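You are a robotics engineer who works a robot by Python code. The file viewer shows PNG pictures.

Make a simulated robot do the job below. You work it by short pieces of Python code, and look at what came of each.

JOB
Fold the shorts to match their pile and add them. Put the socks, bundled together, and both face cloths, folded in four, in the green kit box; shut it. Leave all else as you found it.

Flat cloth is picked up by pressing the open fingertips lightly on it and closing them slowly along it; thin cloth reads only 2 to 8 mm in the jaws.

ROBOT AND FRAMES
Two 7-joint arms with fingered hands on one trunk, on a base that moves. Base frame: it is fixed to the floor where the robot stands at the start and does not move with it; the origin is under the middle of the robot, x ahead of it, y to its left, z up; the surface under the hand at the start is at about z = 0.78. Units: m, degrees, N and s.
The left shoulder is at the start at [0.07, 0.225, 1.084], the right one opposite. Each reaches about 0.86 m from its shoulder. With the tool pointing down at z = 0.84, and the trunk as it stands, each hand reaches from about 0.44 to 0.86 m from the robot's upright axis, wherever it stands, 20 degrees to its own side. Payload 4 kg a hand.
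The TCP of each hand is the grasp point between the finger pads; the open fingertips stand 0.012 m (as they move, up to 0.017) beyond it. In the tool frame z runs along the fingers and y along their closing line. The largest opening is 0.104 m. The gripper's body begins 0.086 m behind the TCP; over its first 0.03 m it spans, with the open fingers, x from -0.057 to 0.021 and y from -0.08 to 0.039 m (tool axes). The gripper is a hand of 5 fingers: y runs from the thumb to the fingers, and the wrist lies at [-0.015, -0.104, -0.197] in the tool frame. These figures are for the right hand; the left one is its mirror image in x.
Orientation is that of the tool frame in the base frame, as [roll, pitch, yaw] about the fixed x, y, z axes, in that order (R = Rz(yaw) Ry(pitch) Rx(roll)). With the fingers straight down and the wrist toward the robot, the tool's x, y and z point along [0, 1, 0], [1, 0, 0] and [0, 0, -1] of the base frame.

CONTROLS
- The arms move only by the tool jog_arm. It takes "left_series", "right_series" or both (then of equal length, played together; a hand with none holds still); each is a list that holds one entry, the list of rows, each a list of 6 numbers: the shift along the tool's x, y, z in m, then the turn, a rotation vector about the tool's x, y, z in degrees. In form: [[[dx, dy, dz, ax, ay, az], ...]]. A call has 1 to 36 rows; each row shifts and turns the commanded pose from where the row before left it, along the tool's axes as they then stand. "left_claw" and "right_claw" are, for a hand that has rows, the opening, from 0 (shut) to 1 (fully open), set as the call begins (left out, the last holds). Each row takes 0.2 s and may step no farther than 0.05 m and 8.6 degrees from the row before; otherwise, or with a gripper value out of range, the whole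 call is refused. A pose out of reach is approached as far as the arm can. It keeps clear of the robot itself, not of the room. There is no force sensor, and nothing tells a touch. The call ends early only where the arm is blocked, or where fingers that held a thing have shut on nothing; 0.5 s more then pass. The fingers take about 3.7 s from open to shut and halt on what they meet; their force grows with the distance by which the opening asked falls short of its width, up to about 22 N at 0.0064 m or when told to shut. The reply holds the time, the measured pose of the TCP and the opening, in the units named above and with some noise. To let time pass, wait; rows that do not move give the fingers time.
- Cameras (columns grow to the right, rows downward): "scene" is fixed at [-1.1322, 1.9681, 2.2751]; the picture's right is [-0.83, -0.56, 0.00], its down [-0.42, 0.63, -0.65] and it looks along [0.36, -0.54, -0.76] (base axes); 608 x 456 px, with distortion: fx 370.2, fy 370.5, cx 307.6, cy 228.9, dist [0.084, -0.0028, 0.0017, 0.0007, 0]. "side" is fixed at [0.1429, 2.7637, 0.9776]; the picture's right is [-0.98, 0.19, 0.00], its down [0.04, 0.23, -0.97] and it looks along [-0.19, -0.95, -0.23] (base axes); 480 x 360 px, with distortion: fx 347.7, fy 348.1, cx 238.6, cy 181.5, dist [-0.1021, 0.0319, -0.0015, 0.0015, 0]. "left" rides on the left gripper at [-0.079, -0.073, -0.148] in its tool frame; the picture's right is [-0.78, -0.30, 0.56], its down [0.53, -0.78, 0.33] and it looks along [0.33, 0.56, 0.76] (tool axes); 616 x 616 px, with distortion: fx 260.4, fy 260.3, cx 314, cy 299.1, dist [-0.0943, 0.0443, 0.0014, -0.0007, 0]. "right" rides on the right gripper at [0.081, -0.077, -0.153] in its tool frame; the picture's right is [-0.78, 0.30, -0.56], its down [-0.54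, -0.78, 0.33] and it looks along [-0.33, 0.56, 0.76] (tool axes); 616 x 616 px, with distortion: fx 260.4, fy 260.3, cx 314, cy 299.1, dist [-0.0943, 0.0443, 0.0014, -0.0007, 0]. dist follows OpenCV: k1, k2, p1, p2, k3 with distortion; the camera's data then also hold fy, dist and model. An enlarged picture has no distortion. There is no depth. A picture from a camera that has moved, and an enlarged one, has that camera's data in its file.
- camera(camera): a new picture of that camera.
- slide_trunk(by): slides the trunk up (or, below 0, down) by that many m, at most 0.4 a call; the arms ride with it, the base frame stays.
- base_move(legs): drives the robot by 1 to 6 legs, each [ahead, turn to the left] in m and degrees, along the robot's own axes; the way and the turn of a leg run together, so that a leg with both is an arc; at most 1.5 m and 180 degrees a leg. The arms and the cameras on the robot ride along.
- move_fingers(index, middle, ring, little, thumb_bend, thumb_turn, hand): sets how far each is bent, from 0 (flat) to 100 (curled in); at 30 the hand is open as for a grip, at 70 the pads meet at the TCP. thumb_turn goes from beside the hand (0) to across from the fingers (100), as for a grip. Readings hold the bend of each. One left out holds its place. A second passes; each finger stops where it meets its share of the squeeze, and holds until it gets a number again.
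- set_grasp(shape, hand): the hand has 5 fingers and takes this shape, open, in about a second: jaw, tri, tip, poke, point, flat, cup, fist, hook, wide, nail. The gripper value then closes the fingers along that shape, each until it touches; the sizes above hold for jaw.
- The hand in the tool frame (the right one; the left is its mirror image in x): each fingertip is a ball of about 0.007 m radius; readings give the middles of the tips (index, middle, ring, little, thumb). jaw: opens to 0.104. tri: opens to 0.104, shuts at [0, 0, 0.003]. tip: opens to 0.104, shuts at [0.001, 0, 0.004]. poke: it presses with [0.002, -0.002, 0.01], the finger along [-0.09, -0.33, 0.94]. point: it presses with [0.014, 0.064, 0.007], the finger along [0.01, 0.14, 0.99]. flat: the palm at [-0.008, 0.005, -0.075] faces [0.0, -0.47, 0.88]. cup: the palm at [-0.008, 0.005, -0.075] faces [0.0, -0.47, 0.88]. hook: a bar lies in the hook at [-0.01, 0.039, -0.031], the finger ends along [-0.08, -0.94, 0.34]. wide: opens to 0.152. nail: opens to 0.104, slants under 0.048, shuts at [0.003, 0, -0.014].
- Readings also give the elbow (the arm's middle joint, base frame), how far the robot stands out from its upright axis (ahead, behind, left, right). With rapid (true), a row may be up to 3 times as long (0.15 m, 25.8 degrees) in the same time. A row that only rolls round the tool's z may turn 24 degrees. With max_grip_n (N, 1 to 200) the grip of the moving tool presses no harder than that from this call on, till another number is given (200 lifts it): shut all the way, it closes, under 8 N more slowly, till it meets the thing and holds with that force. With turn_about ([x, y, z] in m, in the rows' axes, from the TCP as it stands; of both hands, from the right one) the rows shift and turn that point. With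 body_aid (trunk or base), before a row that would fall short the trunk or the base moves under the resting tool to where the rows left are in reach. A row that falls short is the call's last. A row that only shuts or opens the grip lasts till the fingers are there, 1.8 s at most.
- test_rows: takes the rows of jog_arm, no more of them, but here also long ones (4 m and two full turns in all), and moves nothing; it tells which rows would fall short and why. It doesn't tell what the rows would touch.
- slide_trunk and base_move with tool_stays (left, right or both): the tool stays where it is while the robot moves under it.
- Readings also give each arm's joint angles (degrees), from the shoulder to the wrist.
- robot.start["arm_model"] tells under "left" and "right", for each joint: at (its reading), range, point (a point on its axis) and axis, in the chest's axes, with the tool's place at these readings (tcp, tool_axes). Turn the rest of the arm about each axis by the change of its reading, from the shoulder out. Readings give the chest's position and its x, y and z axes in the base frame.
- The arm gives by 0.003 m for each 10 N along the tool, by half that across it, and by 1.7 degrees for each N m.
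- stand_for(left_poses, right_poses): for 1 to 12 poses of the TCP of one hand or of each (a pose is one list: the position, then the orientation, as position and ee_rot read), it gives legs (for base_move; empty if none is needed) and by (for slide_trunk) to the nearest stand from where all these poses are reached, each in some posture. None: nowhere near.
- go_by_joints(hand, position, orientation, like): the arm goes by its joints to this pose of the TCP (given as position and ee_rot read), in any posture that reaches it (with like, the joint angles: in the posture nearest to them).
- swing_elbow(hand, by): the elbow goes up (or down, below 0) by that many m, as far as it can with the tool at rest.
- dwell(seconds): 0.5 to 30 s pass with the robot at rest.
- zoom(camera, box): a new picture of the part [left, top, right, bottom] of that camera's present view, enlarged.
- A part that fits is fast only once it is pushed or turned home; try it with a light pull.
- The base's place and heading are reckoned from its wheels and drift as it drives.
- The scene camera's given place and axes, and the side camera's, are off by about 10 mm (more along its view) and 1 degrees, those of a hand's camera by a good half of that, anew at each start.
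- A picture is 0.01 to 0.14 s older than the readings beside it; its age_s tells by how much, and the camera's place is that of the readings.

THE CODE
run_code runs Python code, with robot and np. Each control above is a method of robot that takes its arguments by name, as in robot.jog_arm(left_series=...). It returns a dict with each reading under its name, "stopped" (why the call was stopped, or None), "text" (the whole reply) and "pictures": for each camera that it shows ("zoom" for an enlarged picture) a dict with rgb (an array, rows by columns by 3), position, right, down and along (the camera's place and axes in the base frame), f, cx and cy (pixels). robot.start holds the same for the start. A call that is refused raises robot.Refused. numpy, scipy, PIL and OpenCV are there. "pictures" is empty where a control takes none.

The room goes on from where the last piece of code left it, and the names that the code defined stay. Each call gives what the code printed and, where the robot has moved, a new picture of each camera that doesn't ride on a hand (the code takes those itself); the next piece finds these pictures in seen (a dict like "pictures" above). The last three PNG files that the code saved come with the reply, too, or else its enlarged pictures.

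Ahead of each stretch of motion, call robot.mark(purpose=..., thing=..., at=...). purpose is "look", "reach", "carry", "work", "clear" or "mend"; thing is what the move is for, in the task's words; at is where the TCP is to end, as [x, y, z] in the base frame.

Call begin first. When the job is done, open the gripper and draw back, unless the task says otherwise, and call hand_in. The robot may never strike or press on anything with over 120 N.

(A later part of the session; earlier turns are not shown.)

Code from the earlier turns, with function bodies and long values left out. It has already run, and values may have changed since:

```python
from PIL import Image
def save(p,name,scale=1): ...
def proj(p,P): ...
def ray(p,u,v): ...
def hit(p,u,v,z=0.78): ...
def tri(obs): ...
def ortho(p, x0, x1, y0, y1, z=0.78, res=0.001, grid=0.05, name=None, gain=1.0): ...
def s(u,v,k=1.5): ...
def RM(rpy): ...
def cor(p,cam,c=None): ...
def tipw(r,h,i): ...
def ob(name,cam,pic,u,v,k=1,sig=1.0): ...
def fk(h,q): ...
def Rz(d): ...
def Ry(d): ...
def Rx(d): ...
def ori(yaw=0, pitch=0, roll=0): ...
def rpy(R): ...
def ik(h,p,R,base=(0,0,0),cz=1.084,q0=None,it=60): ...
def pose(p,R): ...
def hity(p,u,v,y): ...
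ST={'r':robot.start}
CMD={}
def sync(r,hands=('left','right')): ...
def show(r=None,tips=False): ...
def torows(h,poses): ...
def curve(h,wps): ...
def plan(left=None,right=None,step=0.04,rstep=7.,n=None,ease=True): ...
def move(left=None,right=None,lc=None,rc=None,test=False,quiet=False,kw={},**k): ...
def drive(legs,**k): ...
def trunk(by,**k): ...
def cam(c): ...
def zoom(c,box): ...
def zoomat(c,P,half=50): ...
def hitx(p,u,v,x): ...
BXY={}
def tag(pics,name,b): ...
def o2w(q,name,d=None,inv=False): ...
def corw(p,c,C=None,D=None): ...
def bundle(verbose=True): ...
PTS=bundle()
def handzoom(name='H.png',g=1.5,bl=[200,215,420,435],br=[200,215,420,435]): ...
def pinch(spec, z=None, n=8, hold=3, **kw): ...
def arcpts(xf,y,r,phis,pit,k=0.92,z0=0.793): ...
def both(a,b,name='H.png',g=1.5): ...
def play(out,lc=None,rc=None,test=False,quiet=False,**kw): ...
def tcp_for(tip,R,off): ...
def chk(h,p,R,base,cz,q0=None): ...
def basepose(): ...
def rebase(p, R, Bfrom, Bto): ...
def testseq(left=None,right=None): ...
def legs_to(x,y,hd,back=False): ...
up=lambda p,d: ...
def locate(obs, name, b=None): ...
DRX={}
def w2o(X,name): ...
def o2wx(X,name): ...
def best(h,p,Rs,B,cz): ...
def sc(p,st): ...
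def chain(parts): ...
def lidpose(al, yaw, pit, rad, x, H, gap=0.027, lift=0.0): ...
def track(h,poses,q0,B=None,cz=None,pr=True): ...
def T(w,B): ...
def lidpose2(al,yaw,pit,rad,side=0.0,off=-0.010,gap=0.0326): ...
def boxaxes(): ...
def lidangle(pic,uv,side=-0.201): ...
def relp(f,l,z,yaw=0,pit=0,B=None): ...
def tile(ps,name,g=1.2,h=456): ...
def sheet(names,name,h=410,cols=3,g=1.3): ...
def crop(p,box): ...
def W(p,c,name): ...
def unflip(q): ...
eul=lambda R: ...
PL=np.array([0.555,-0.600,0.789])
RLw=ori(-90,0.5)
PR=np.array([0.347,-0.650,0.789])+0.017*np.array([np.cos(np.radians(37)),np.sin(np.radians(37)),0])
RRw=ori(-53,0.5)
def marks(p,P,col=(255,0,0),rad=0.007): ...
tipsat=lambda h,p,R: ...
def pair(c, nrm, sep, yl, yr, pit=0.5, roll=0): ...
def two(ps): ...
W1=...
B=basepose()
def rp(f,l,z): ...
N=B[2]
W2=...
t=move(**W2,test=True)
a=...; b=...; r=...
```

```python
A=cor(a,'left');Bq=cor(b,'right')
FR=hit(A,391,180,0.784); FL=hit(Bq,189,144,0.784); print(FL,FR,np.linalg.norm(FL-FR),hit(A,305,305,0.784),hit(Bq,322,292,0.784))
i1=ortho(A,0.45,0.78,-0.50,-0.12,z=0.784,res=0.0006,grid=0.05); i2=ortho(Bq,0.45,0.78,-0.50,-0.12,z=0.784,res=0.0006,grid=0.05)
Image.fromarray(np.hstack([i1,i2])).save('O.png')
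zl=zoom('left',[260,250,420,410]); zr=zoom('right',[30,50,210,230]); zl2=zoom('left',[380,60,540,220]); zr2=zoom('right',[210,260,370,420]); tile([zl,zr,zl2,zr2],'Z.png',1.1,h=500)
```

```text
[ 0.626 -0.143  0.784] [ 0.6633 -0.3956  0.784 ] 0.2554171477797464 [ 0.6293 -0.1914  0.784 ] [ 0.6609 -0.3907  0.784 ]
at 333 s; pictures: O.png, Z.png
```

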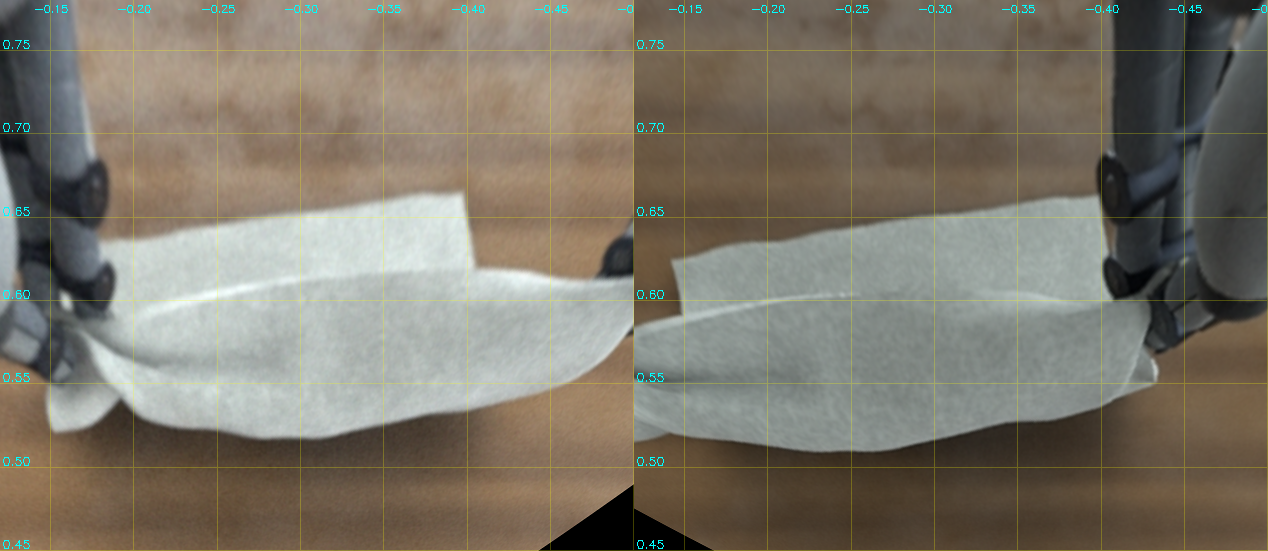

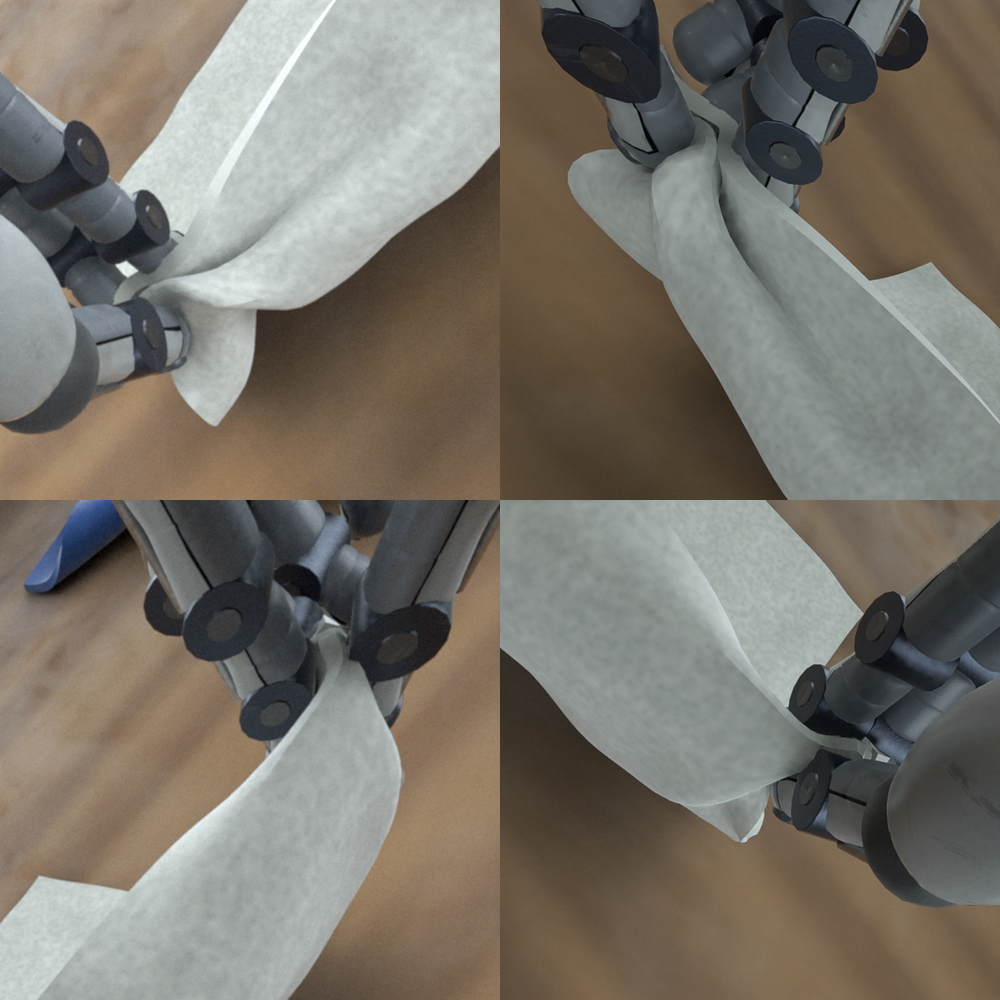

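```python
cE=np.array([0.6265,-0.276,0]); nn=np.array([0.989,0.148,0])
cp=lambda d,z,dl=0:cE+nn*(d-0.107)+np.array([-0.148,0.989,0])*dl+[0,0,z]
W3=two([pair(cp(0.035,0.882,-0.006),6,0.205,-24,26),pair(cp(0.07,0.855,-0.002),9,0.206,-32,33),pair(cp(0.093,0.825),11,0.207,-38,38),pair(cp(0.103,0.806),11.3,0.207,-41,40)])
t=move(**W3,test=True)
if 'every row is in reach' in t:
    robot.mark(purpose='work',thing='white face cloth',at=[float(v) for v in W3['right'][-1][0]])
    r=move(**W3,step=0.018,rstep=4,quiet=True); show(r,tips=True)
    a=cam('left');b=cam('right'); both(a,b,'H.png',1.1)
    z1=zoomat('scene',[0.55,-0.32,0.8],30); z2=zoomat('side',[0.6,-0.32,0.85],35); tile([z1,z2],'Z.png')
    A=cor(a,'left');Bq=cor(b,'right')
    i1=ortho(A,0.45,0.72,-0.48,-0.10,z=0.784,res=0.0006,grid=0.05); i2=ortho(Bq,0.45,0.72,-0.48,-0.10,z=0.784,res=0.0006,grid=0.05)
    Image.fromarray(np.hstack([i1,i2])).save('O.png')
```

```text
every row is in reach
left fingertips at the last pose, as now bent (base frame): [[0.601, -0.182, 0.802], [0.61, -0.164, 0.801], [0.616, -0.151, 0.806], [0.624, -0.139, 0.818], [0.591, -0.165, 0.803]]
right fingertips at the last pose, as now bent (base frame): [[0.64, -0.371, 0.802], [0.649, -0.387, 0.803], [0.664, -0.396, 0.805], [0.678, -0.404, 0.818], [0.64, -0.383, 0.803]]
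t 335.6 stopped None base [0.0808, -0.3544, 2.8] chest z 1.2024
  left [0.6031, -0.1762, 0.8068] [179.6, 0.2, 60.3] w 0.0 dev [ 0.8 -1.1  0.8] q [83.7, 45.8, -118.6, 103.4, 40.3, -30.7, 56.9]
     [70.0, 71.0, 72.0, 72.0, 66.0, 100.0] [[-0.0073, 0.0018, 0.0041], [0.0127, 0.0011, 0.0058], [0.0275, -0.0002, -0.0006], [0.0428, 0.0009, -0.0122], [0.0019, -0.015, 0.0025]]
  right [0.6437, -0.3787, 0.806] [179.3, 0.1, 141.2] w 0.0 dev [ 0.9 -0.6  0. ] q [84.4, 28.7, -118.5, 89.7, 60.8, -24.0, 34.0]
     [68.0, 72.0, 72.0, 72.0, 70.0, 100.0] [[0.0068, 0.0045, 0.0049], [-0.0093, -0.002, 0.0029], [-0.0273, 0.0003, 0.0008], [-0.0432, 0.0018, -0.012], [0.0003, -0.0049, 0.0027]]
at 336 s; pictures: scene, side, H.png, Z.png, O.png
```

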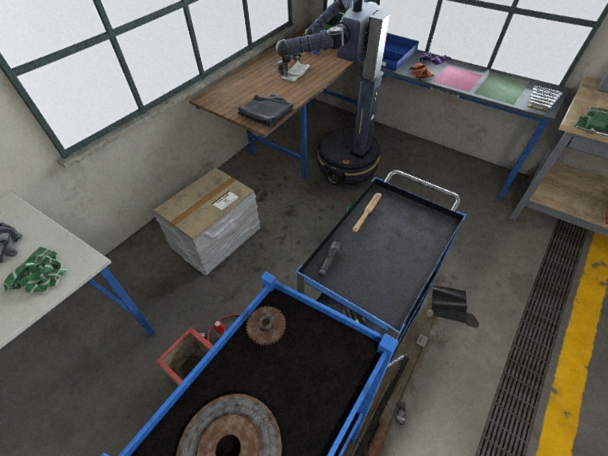

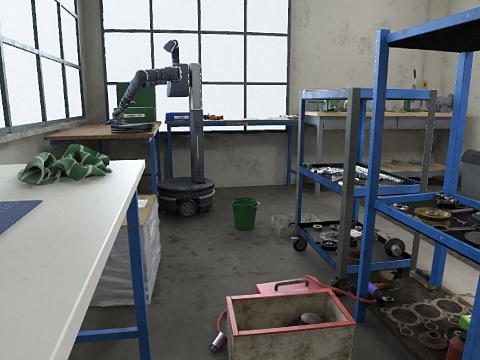

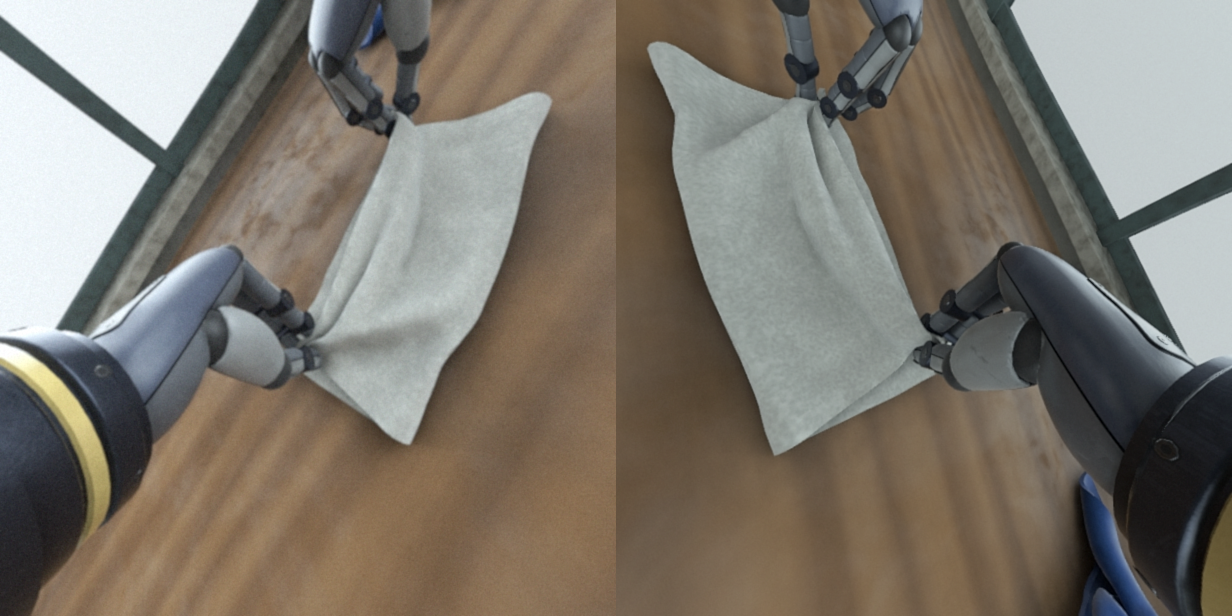

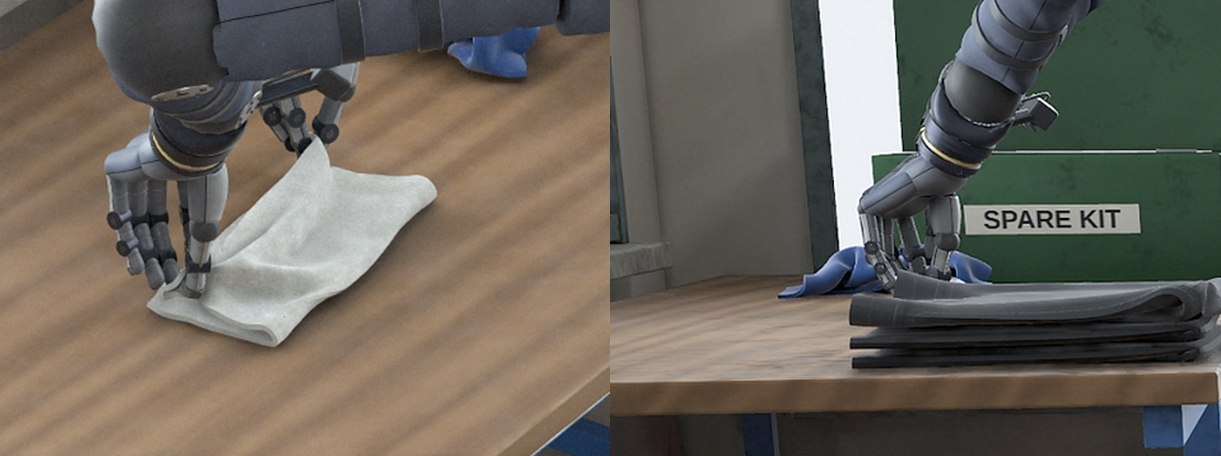

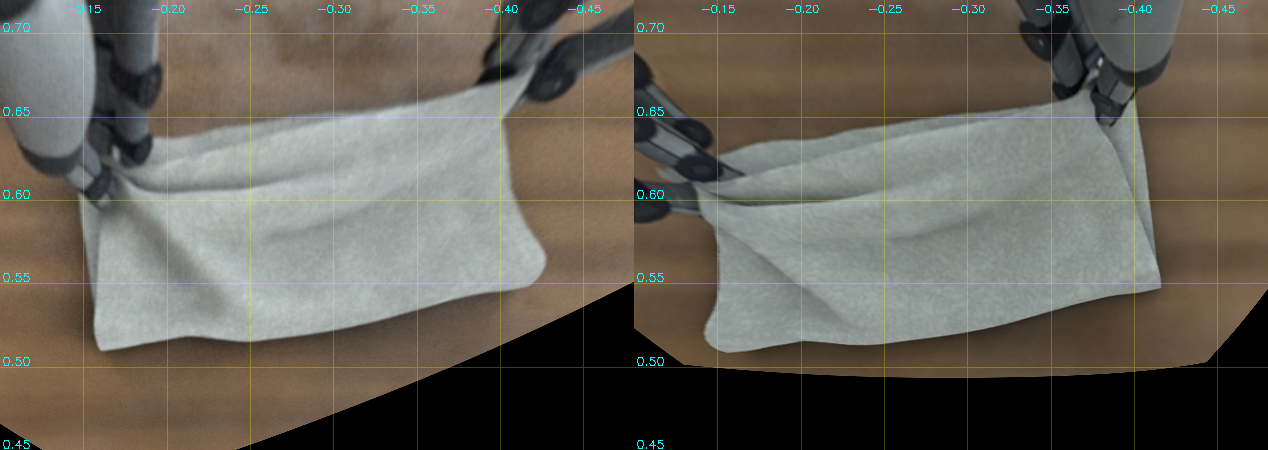

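```python
qL=np.array(ST['r']['left_joint angles']); qR=np.array(ST['r']['right_joint angles'])
B=basepose()
print('pick',chk('left',[0.587,-0.28,0.793],ori(-81,1),B,1.203,qL),'|',chk('right',[0.587,-0.28,0.793],ori(99,1),B,1.203,qR))
print('lift',chk('left',[0.587,-0.28,1.08],ori(-60,1),B,1.203,qL),'|',chk('right',[0.587,-0.28,1.08],ori(60,1),B,1.203,qR))
for base in ((0.06,-0.34),(0.12,-0.37),(0.18,-0.385)):
  for hd in (-30,-45,-60,-75):
    bb=(*base,hd)
    def sc_(h,poses,q):
        w=999;we=0
        for p,R in poses:
            q,e,m,P=ik(h,p,R,bb,1.203,q0=q); w=min(w,m); we=max(we,e)
        return '%s e%.3f m%3.0f j4=%3.0f el%s'%(h[0],we,w,q[3],np.round(Rz(hd)@P[3]+[*base,1.203],2))
    P90=[([0.63,-0.88,1.08],ori(-90,0)),([0.63,-0.9,0.9],ori(-90,0)),([0.63,-0.99,0.80],ori(-90,0))]
    P0=[([0.52,-0.955,1.08],ori(0,0)),([0.54,-0.955,0.9],ori(0,0)),([0.64,-0.955,0.80],ori(0,0))]
    print(bb,'yaw-90',sc_('left',P90,qL),sc_('right',P90,qR),' yaw0',sc_('left',P0,qL),sc_('right',P0,qR))
```

```text
pick l e0.000 m 10 [  93   23 -137   86  -24   18  103] | r e0.000 m 39 [ 60  16 -81  72  92 -54 -52]
lift l e0.000 m 38 [ 96  41 -84 106  95 -60   4] | r e0.000 m 43 [ 97  25 -85 101  83 -60  23]
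(0.06, -0.34, -30) yaw-90 l e0.256 m  7 j4= 19 el[ 0.43 -0.41  1.07] r e0.082 m  2 j4=  4 el[ 0.29 -0.71  1.1 ]  yaw0 l e0.403 m  4 j4= 19 el[ 0.43 -0.42  1.1 ] r e0.060 m  2 j4=  4 el[ 0.27 -0.75  1.1 ]
(0.06, -0.34, -45) yaw-90 l e0.165 m  2 j4=  4 el[ 0.41 -0.51  1.09] r e0.149 m  8 j4= 18 el[ 0.21 -0.72  1.1 ]  yaw0 l e0.178 m  7 j4= 18 el[ 0.41 -0.51  1.11] r e0.128 m  9 j4= 18 el[ 0.19 -0.74  1.08]
(0.06, -0.34, -60) yaw-90 l e0.097 m  2 j4=  4 el[ 0.44 -0.56  1.09] r e0.353 m  2 j4=  4 el[ 0.16 -0.69  1.1 ]  yaw0 l e0.098 m 13 j4= 19 el[ 0.43 -0.57  1.1 ] r e0.196 m  2 j4=  4 el[ 0.16 -0.68  1.09]
(0.06, -0.34, -75) yaw-90 l e0.036 m  2 j4=  4 el[ 0.46 -0.62  1.1 ] r e0.644 m  2 j4=  4 el[ 0.06 -0.7   1.09]  yaw0 l e0.035 m 16 j4= 18 el[ 0.44 -0.63  1.1 ] r e0.419 m  2 j4=  4 el[ 0.06 -0.69  1.07]
(0.12, -0.37, -30) yaw-90 l e0.237 m  6 j4= 18 el[ 0.48 -0.45  1.07] r e0.058 m  2 j4=  4 el[ 0.36 -0.73  1.1 ]  yaw0 l e0.527 m  2 j4=  4 el[ 0.47 -0.47  1.09] r e0.000 m 26 j4= 28 el[ 0.27 -0.83  1.07]
(0.12, -0.37, -45) yaw-90 l e0.104 m  2 j4=  4 el[ 0.45 -0.55  1.09] r e0.079 m  3 j4= 18 el[ 0.27 -0.75  1.1 ]  yaw0 l e0.262 m  2 j4=  4 el[ 0.43 -0.56  1.1 ] r e0.053 m  2 j4=  4 el[ 0.27 -0.76  1.1 ]
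(0.12, -0.37, -60) yaw-90 l e0.036 m  2 j4=  4 el[ 0.48 -0.6   1.1 ] r e0.209 m  2 j4= 18 el[ 0.2  -0.75  1.1 ]  yaw0 l e0.048 m 11 j4= 18 el[ 0.47 -0.61  1.09] r e0.123 m  8 j4= 18 el[ 0.19 -0.74  1.08]
(0.12, -0.37, -75) yaw-90 l e0.000 m 36 j4= 38 el[ 0.57 -0.59  1.07] r e0.592 m  2 j4=  5 el[ 0.12 -0.73  1.09]  yaw0 l e0.000 m 13 j4= 34 el[ 0.52 -0.64  1.09] r e0.343 m  2 j4=  4 el[ 0.12 -0.72  1.08]
(0.18, -0.385, -30) yaw-90 l e0.235 m  2 j4= 18 el[ 0.54 -0.47  1.07] r e0.000 m 17 j4= 51 el[ 0.32 -0.86  1.08]  yaw0 l e0.551 m  2 j4= 18 el[ 0.53 -0.47  1.09] r e0.000 m 49 j4= 58 el[ 0.24 -0.89  1.06]
(0.18, -0.385, -45) yaw-90 l e0.061 m  2 j4=  4 el[ 0.5  -0.57  1.09] r e0.073 m  2 j4=  4 el[ 0.36 -0.72  1.1 ]  yaw0 l e0.302 m  2 j4=  4 el[ 0.49 -0.57  1.1 ] r e0.000 m 24 j4= 26 el[ 0.28 -0.82  1.07]
(0.18, -0.385, -60) yaw-90 l e0.000 m 21 j4= 23 el[ 0.57 -0.6   1.08] r e0.140 m  2 j4= 19 el[ 0.26 -0.76  1.09]  yaw0 l e0.015 m 12 j4= 14 el[ 0.49 -0.63  1.09] r e0.058 m  2 j4=  4 el[ 0.27 -0.74  1.1 ]
(0.18, -0.385, -75) yaw-90 l e0.000 m 46 j4= 58 el[ 0.65 -0.58  1.07] r e0.475 m  2 j4= 18 el[ 0.17 -0.75  1.08]  yaw0 l e0.000 m 12 j4= 51 el[ 0.59 -0.65  1.09] r e0.225 m  2 j4= 18 el[ 0.16 -0.75  1.07]
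at 336 s; pictures: none, as the robot has not moved
```

```python
pL,RL=CMD['left']; pR,RR=CMD['right']
robot.mark(purpose='work',thing='white face cloth',at=[float(v) for v in pR+nn*0.003+[0,0,-0.006]])
r=move(left=[(pL+nn*0.008+[0,0.002,-0.006],None)],right=[(pR+nn*0.003+[0,-0.003,-0.006],None)],n=3,quiet=True)
pL,RL=CMD['left']; pR,RR=CMD['right']
robot.mark(purpose='clear',thing='white face cloth',at=[float(v) for v in up(pR,0.03)])
out={'left':[(pL+[0,0,0.0004*i],RL) for i in range(1,8)],'right':[(pR+[0,0,0.0004*i],RR) for i in range(1,8)]}
r=play(out,lc=0.45,rc=0.45,quiet=True); show(r)
CS=np.array([0.587,-0.28,0.793])
WL=[(up(pL,0.04),None),(pL+[0,-0.03,0.10],ori(-50,0.5)),(up(CS,0.09),ori(-81,1))]
gr=relp(0.47,-0.21,1.0,15,0)
WR=[(up(pR,0.04),None),(pR+[-0.03,-0.08,0.12],ori(35,0.5)),gr]
t=move(left=WL,right=WR,test=True)
if 'every row is in reach' in t:
    robot.mark(purpose='reach',thing='white face cloth',at=[float(v) for v in up(CS,0.09)])
    r=move(left=WL,right=WR,lc=0.62,rc=0.6,quiet=True); show(r)
    a=cam('left');b=cam('right'); both(a,b,'H.png',1.1)
    z1=zoomat('scene',[0.55,-0.32,0.8],30); save(z1,'Z.png')
    A=cor(a,'left');Bq=cor(b,'right')
    i1=ortho(A,0.45,0.72,-0.48,-0.10,z=0.788,res=0.0006,grid=0.05); i2=ortho(Bq,0.45,0.72,-0.48,-0.10,z=0.788,res=0.0006,grid=0.05)
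    Image.fromarray(np.hstack([i1,i2])).save('O.png')
```

```text
t 339.2 stopped None base [0.0809, -0.3544, 2.8] chest z 1.2024
  left [0.6103, -0.173, 0.8032] [179.6, 0.2, 60.3] w 0.0471 dev [ 0.1 -1.1  0.4] q [83.6, 45.1, -118.9, 101.5, 41.5, -29.4, 55.7]
  right [0.6464, -0.3815, 0.8029] [179.2, 0.1, 141.2] w 0.0471 dev [ 0.6 -0.9  0.1] q [84.2, 28.7, -118.9, 88.9, 61.6, -23.2, 32.9]
every row is in reach
left fingertips at the last pose, as now bent (base frame): [[0.586, -0.311, 0.88], [0.603, -0.309, 0.88], [0.618, -0.306, 0.884], [0.634, -0.306, 0.896], [0.582, -0.248, 0.88]]
right fingertips at the last pose, as now bent (base frame): [[0.588, -0.529, 0.996], [0.593, -0.545, 0.996], [0.599, -0.561, 1.0], [0.605, -0.573, 1.012], [0.531, -0.553, 0.997]]
t 342.3 stopped None base [0.0808, -0.3544, 2.8] chest z 1.2023
  left [0.5872, -0.2793, 0.8835] [178.8, -0.1, 8.9] w 0.0642 dev [0.2 0.7 0.5] q [88.7, 35.5, -110.1, 94.7, 112.1, -36.2, -40.0]
  right [0.561, -0.5433, 0.9998] [-179.9, 0.1, 107.8] w 0.0609 dev [-0.2 -0.8 -0.2] q [110.4, 65.1, -114.3, 130.7, 60.7, -58.2, 60.3]
at 342 s; pictures: scene, side, H.png, Z.png, O.png
```

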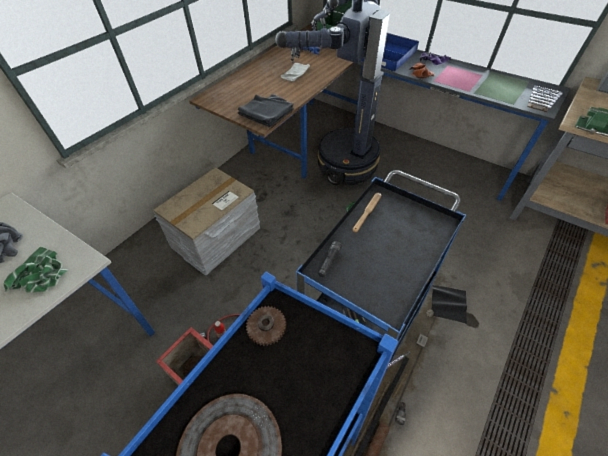

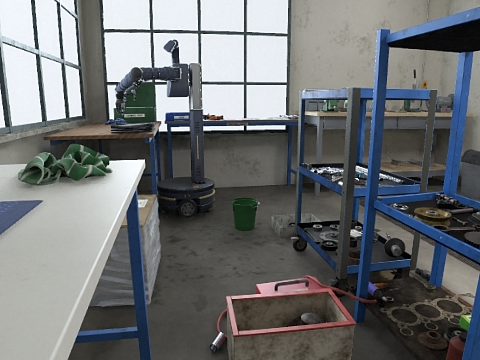

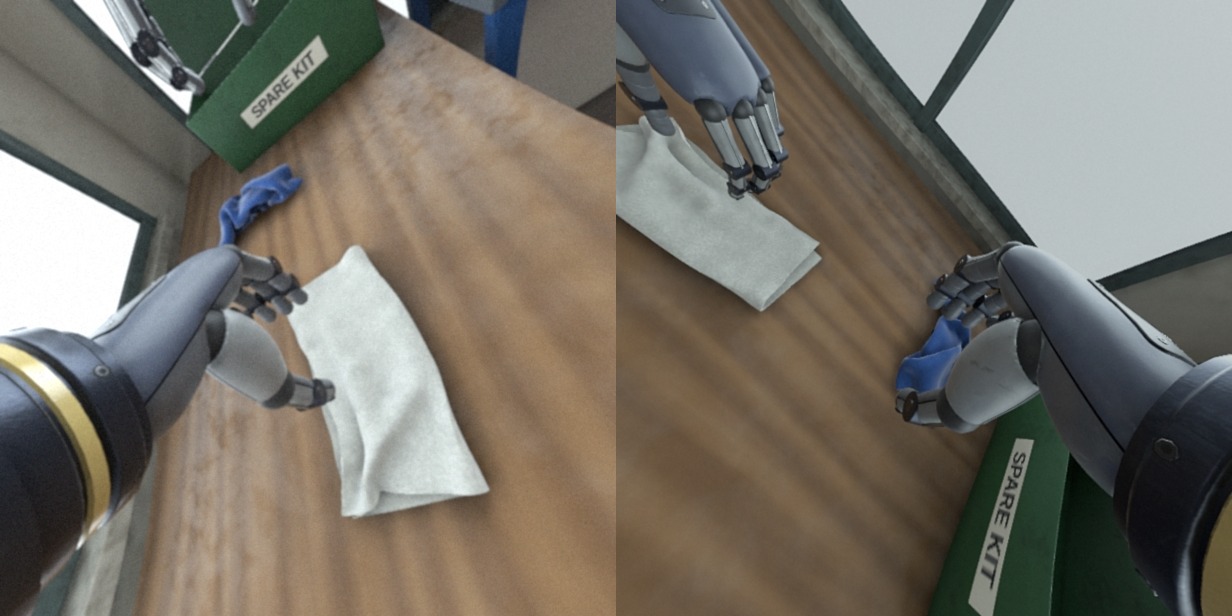

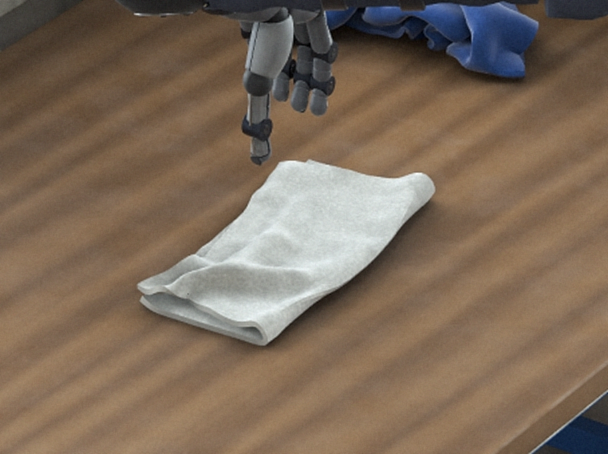

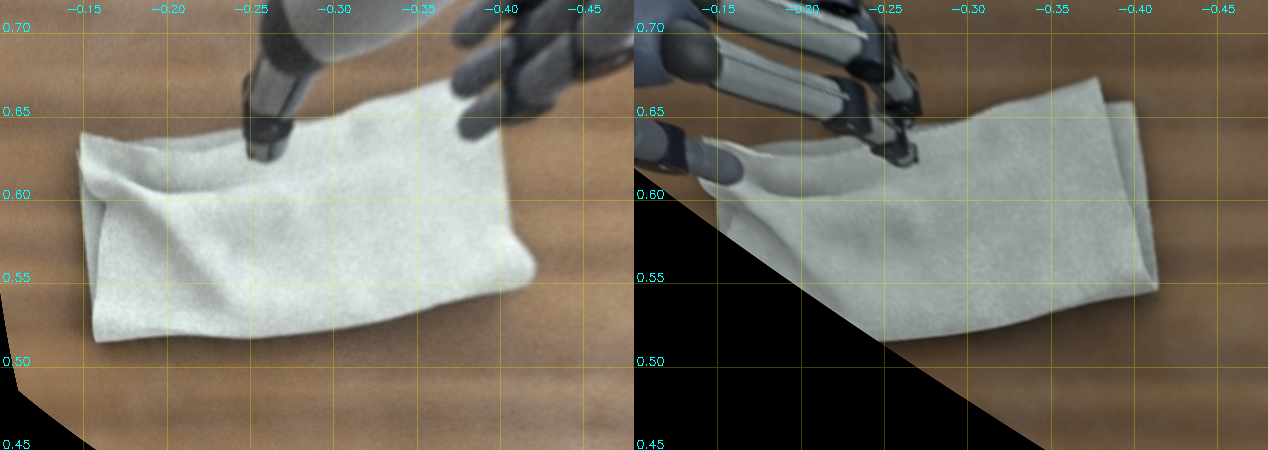

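```python
CS=np.array([0.582,-0.277,0.7895]); RS=ori(-82.7,1)
robot.mark(purpose='reach',thing='white face cloth',at=[float(v) for v in CS])
r=move(left=[(up(CS,0.025),RS),(CS,RS)],step=0.018,quiet=True); show(r,tips=True)
dz=r['left_position'][2]-CS[2]
if dz<0.002:
    CS[2]-=0.003-dz; r=move(left=[(CS.copy(),RS)],n=2,quiet=True); show(r)
robot.mark(purpose='work',thing='white face cloth',at=[float(v) for v in CS])
r=pinch({'left':0},n=3,hold=1); show(r,tips=True)
a=cam('left');b=cam('right'); both(a,b,'H.png',1.1)
z1=zoomat('scene',[0.55,-0.32,0.8],30); save(z1,'Z.png')
```

```text
t 344.1 stopped None base [0.0808, -0.3544, 2.8] chest z 1.2038
  left [0.5824, -0.2772, 0.7956] [179.0, -0.2, 7.6] w 0.0654 dev [ 0.4 -0.2  6.1] q [77.3, 32.5, -109.9, 86.5, 111.3, -32.1, -49.2]
     [45.0, 46.0, 45.0, 45.0, 45.0, 99.0] [[-0.0057, 0.0393, 0.0034], [0.0111, 0.0389, 0.0031], [0.0264, 0.0394, -0.0002], [0.0436, 0.0422, -0.0116], [0.0003, -0.0408, 0.0021]]
  right [0.5598, -0.5434, 1.0002] [180.0, 0.1, 107.9] w 0.0609 dev [-1.4 -0.9  0.2] q [110.2, 65.1, -114.5, 130.6, 60.4, -58.0, 60.5]
     [46.0, 46.0, 46.0, 46.0, 47.0, 100.0] [[0.0057, 0.0375, 0.0039], [-0.0111, 0.038, 0.0043], [-0.0284, 0.0398, -0.0004], [-0.043, 0.0411, -0.0124], [-0.0001, -0.039, 0.0043]]
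t 348.4 stopped None base [0.0809, -0.3544, 2.8] chest z 1.2035
  left [0.5833, -0.2768, 0.7952] [178.9, -0.3, 7.6] w 0.0012 dev [1.3 0.2 5.7] q [77.3, 32.5, -109.9, 86.5, 111.3, -32.0, -49.3]
     [71.0, 72.0, 72.0, 72.0, 58.0, 100.0] [[-0.006, -0.0024, 0.0025], [0.0084, -0.0021, 0.0031], [0.0269, 0.0, 0.0003], [0.0428, 0.0016, -0.0117], [-0.0001, -0.0226, 0.0018]]
  right [0.5599, -0.5432, 1.0004] [180.0, 0.1, 107.9] w 0.0609 dev [-1.3 -0.7  0.4] q [110.3, 65.1, -114.4, 130.6, 60.5, -58.1, 60.4]
     [46.0, 46.0, 46.0, 46.0, 47.0, 100.0] [[0.0057, 0.0375, 0.0039], [-0.0111, 0.038, 0.0043], [-0.0284, 0.0398, -0.0004], [-0.043, 0.0411, -0.0124], [-0.0001, -0.039, 0.0043]]
at 348 s; pictures: scene, side, H.png, Z.png
```

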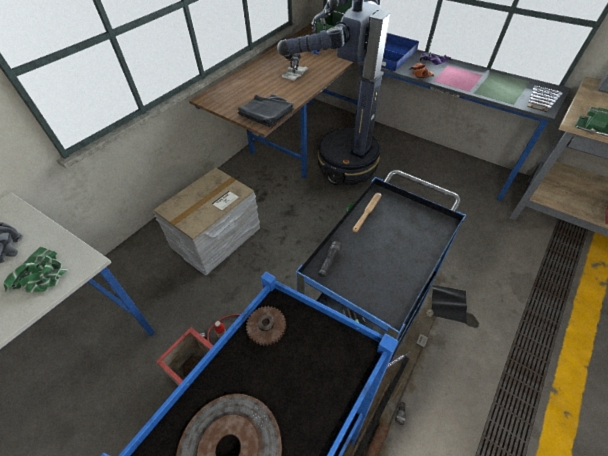

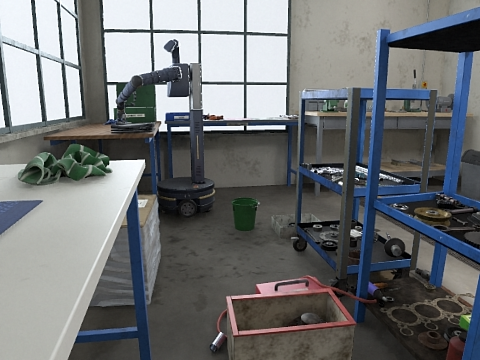

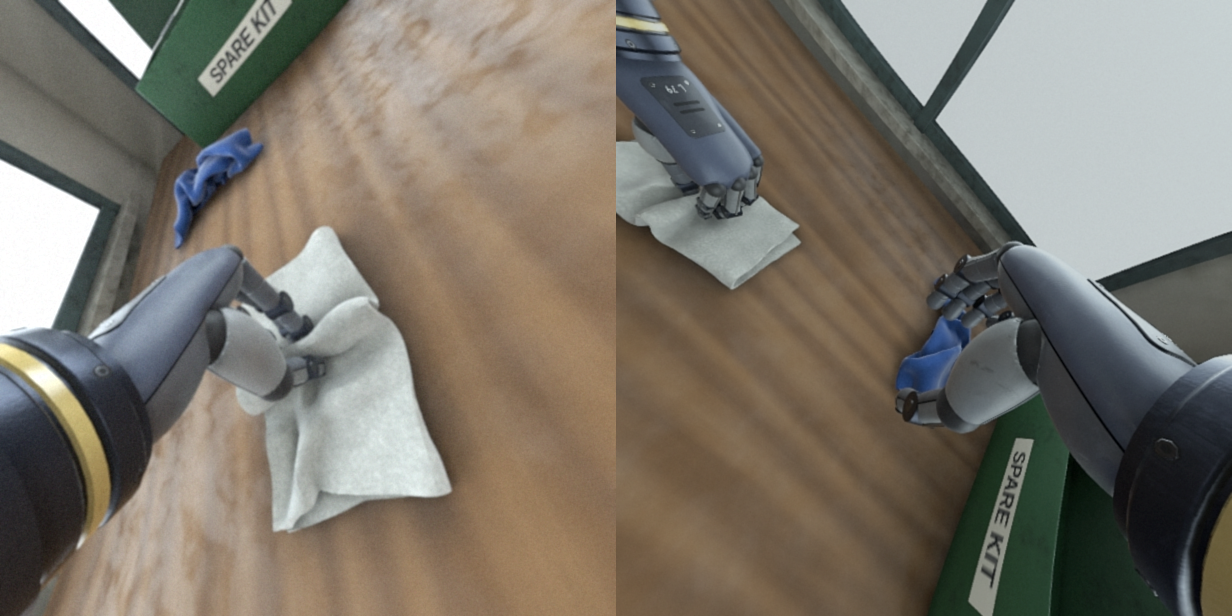

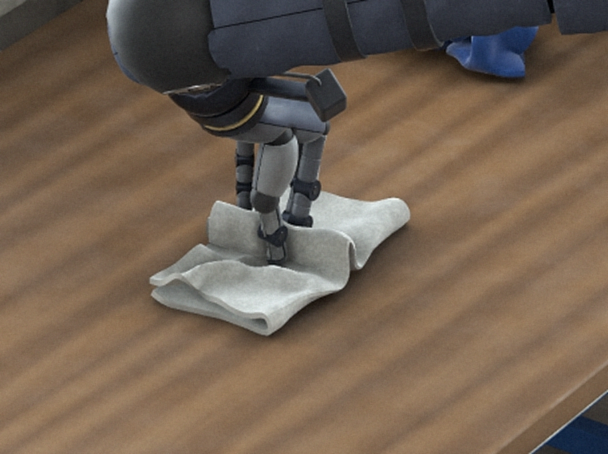

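```python
LH=a
d=locate([('left',a,137,92,PTS['boxTFL']),('left',a,203,147,PTS['boxBFL']),('left',a,213,97,PTS['labBL']),('right',b,1034-616,440,PTS['labBL']),('right',b,961-616,519,PTS['boxBFL'])][:4],'sG')
b_=basepose(); print('base world',o2wx([b_[0],b_[1],0],'sG'),b_[2]+np.degrees(d[2]))
gl=relp(0.59,0.16,1.075,-25,0)
WL=[(up(CS,0.05),RS),(up(CS,0.13)+[0.005,0.005,0],ori(-76,1)),(up(CS,0.22)+[0.035,0.05,0],ori(-50,0)),gl]
t=move(left=WL,test=True)
if 'every row is in reach' in t:
    robot.mark(purpose='carry',thing='white face cloth',at=[float(v) for v in gl[0]])
    r=move(left=WL,step=0.028,rstep=6,quiet=True); show(r,tips=True)
    a=cam('left');b=cam('right'); both(a,b,'H.png',1.1)
    P=o2wx(gl[0],'sG')-[0,0,0.05]
    z1=zoomat('scene',P,28); z2=zoomat('side',P,28); tile([z1,z2],'Z.png')
```

```text
drift [-0.0689  0.0239] 0.03855057778580741 res [-5.  -5.  -2.1  0.3 -5.8 -1.  -0.9  0.3]
base world [ 0.0113 -0.3319  0.    ] 2.8471650254517096
every row is in reach
left fingertips at the last pose, as now bent (base frame): [[0.657, -0.172, 1.072], [0.663, -0.159, 1.072], [0.672, -0.142, 1.075], [0.68, -0.128, 1.087], [0.641, -0.158, 1.073]]
t 352.2 stopped None base [0.0808, -0.3544, 2.8] chest z 1.2035
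  left [0.6613, -0.1661, 1.075] [180.0, -0.1, 68.1] w 0.0 dev [-0.4  1.   0. ] q [121.9, 43.4, -121.0, 101.7, 90.1, -46.1, 35.3]
     [71.0, 72.0, 72.0, 72.0, 58.0, 100.0] [[-0.006, -0.0024, 0.0025], [0.007, 0.0002, 0.004], [0.0276, 0.0003, -0.0001], [0.0431, 0.0013, -0.0125], [0.0024, -0.0203, 0.002]]
  right [0.5609, -0.5432, 0.9998] [180.0, 0.1, 107.9] w 0.0609 dev [-0.3 -0.7 -0.2] q [110.3, 65.1, -114.4, 130.7, 60.5, -58.1, 60.4]
     [46.0, 46.0, 46.0, 46.0, 47.0, 100.0] [[0.0057, 0.0375, 0.0039], [-0.0111, 0.038, 0.0043], [-0.0284, 0.0398, -0.0004], [-0.043, 0.0411, -0.0124], [-0.0001, -0.039, 0.0043]]
at 353 s; pictures: scene, side, H.png, Z.png
```

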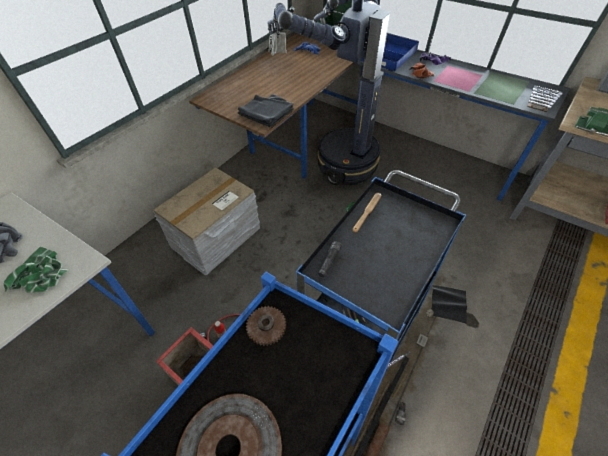

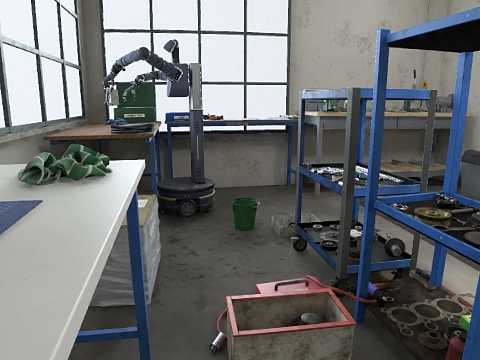

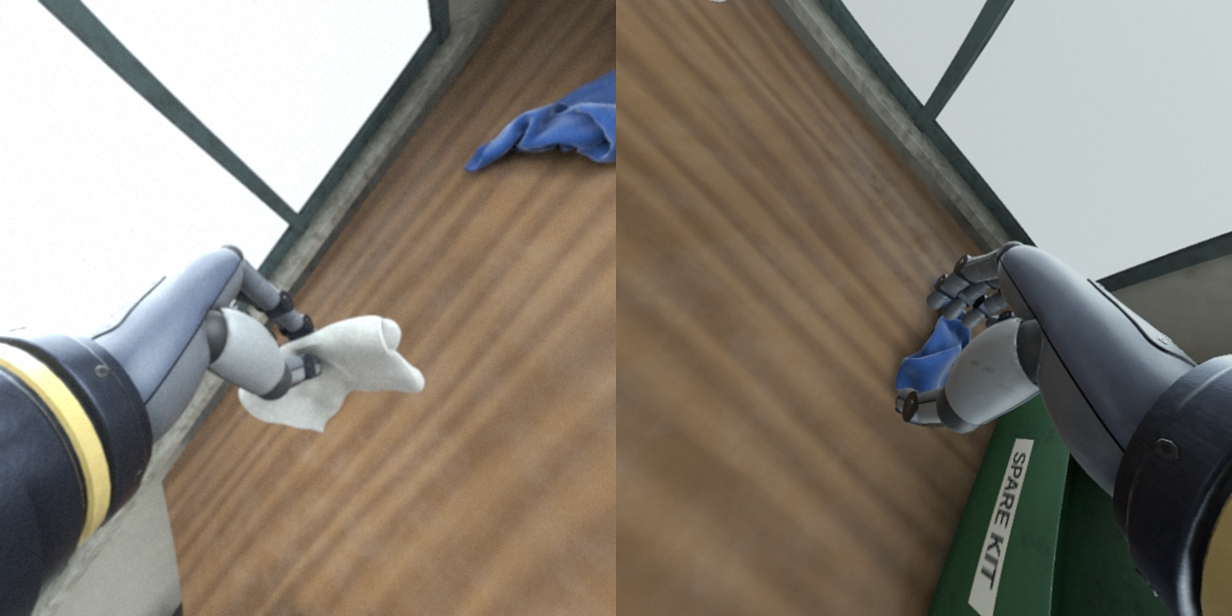

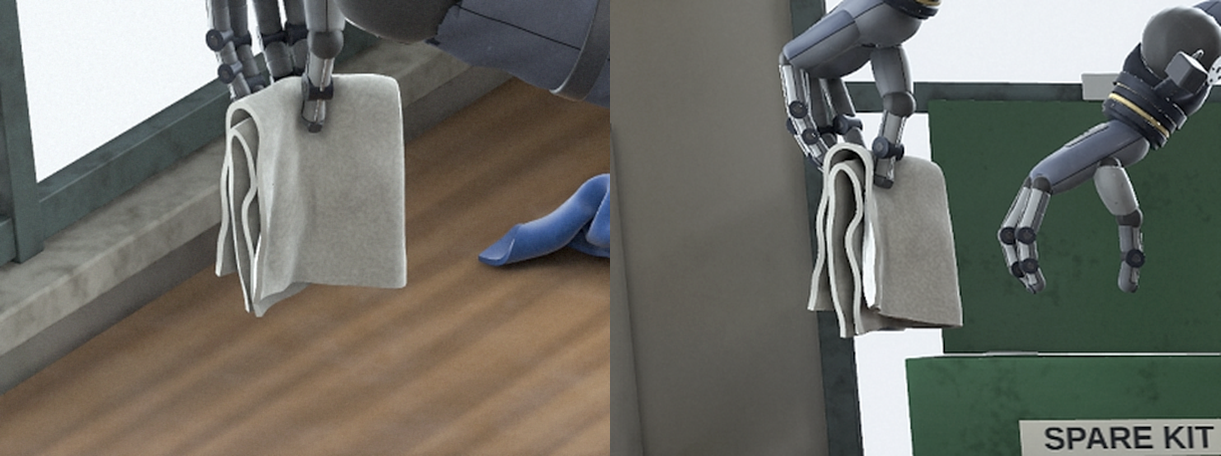

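```python
PTS['bl2']=o2wx([0.8215,-0.5376,0.7905],'sF'); PTS['bl1']=o2wx([0.7321,-0.736,0.7835],'sF'); print(PTS['bl1'],PTS['bl2'])
d=locate([('left',LH,137,92,PTS['boxTFL']),('left',LH,203,147,PTS['boxBFL']),('left',LH,213,97,PTS['labBL']),('left',LH,177,248,PTS['bl2']),('left',a,465,171,PTS['bl2']),('left',a,165,484,PTS['tFL'])],'sG')
b_=basepose(); print('base world',o2wx([b_[0],b_[1],0],'sG'),b_[2]+np.degrees(d[2]))
DRX['sG0']=DRX['sF']; BXY['sG0']=BXY['sF']
for nm in ('sG','sG0'):
    print(nm,[np.round(proj(o2w(cor(p,c),nm,DRX[nm]),PTS[k])) for c,p,k in (('left',LH,'boxTFL'),('left',LH,'boxBFL'),('left',LH,'labBL'),('left',LH,'bl2'),('left',a,'bl2'),('left',a,'tFL'),('right',b,'labBL'),('right',b,'boxBFL'))])
save(LH,'H.png',2)
```

```text
[ 0.6838 -0.7629  0.7835] [ 0.7862 -0.5709  0.7905]
drift [-0.0208  0.0069] -3.0333382066339794 res [-4.2 -3.3  2.9  5.5  0.6 -0.  -4.  -0.5 -0.3 -0.7 -0.9  0.3]
base world [ 0.0606 -0.3489  0.    ] -0.2304464754846971
sG [array([133.,  89.]), array([206., 152.]), array([214.,  97.]), array([173., 247.]), array([465., 170.]), array([164., 484.]), array([397., 435.]), array([390., 389.])]
sG0 [array([131.,  92.]), array([204., 155.]), array([211., 100.]), array([172., 249.]), array([462., 170.]), array([164., 489.]), array([399., 431.]), array([391., 386.])]
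at 353 s; pictures: H.png
```

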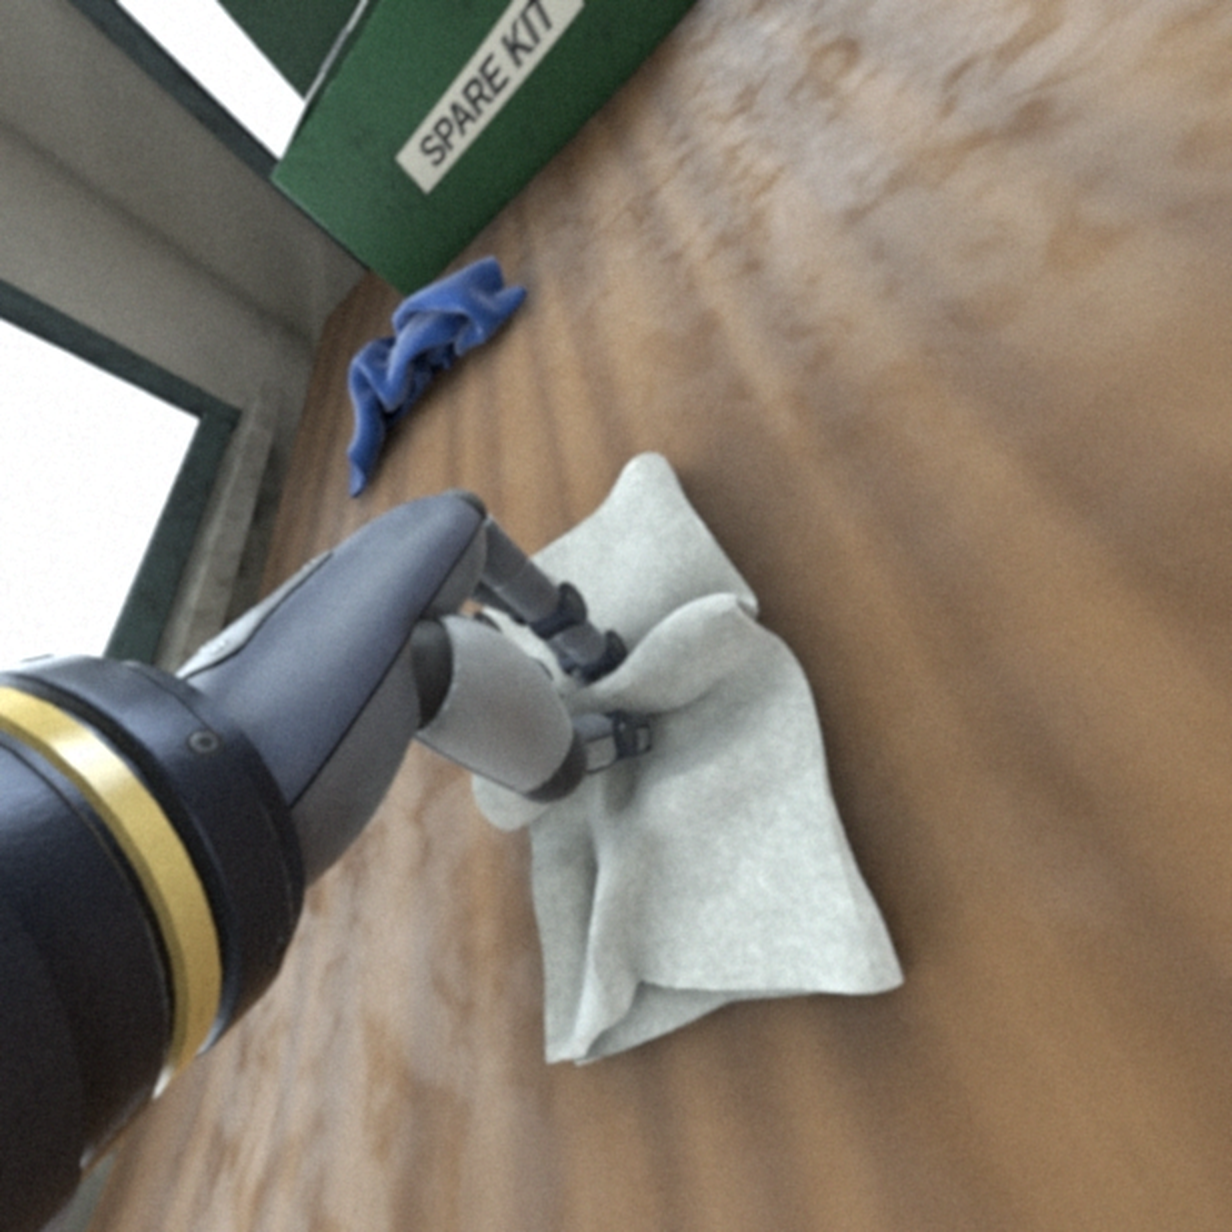

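```python
robot.mark(purpose='carry',thing='white face cloth',at=[float(v) for v in w2o([0.52,-0.86,1.075],'sG')])
r=drive([[0.093,-28.6],[0,-39.5]])
a=cam('left');b=cam('right'); both(a,b,'H.png',1.4); LI,RI=a,b
```

```text
t 356.7 stopped None base [0.1676, -0.3752, -63.9] chest z 1.2035
  left [0.5752, -0.8319, 1.0748] [-180.0, 0.0, 0.8] w 0.0003 dev [0. 0. 0.] q [121.6, 43.5, -120.6, 101.5, 90.4, -46.1, 34.4]
  right [0.1891, -0.8886, 1.0004] [-180.0, 0.1, 41.2] w 0.0609 dev [0. 0. 0.] q [110.2, 65.1, -114.2, 130.6, 60.6, -58.1, 60.3]
at 358 s; pictures: scene, side, H.png
```

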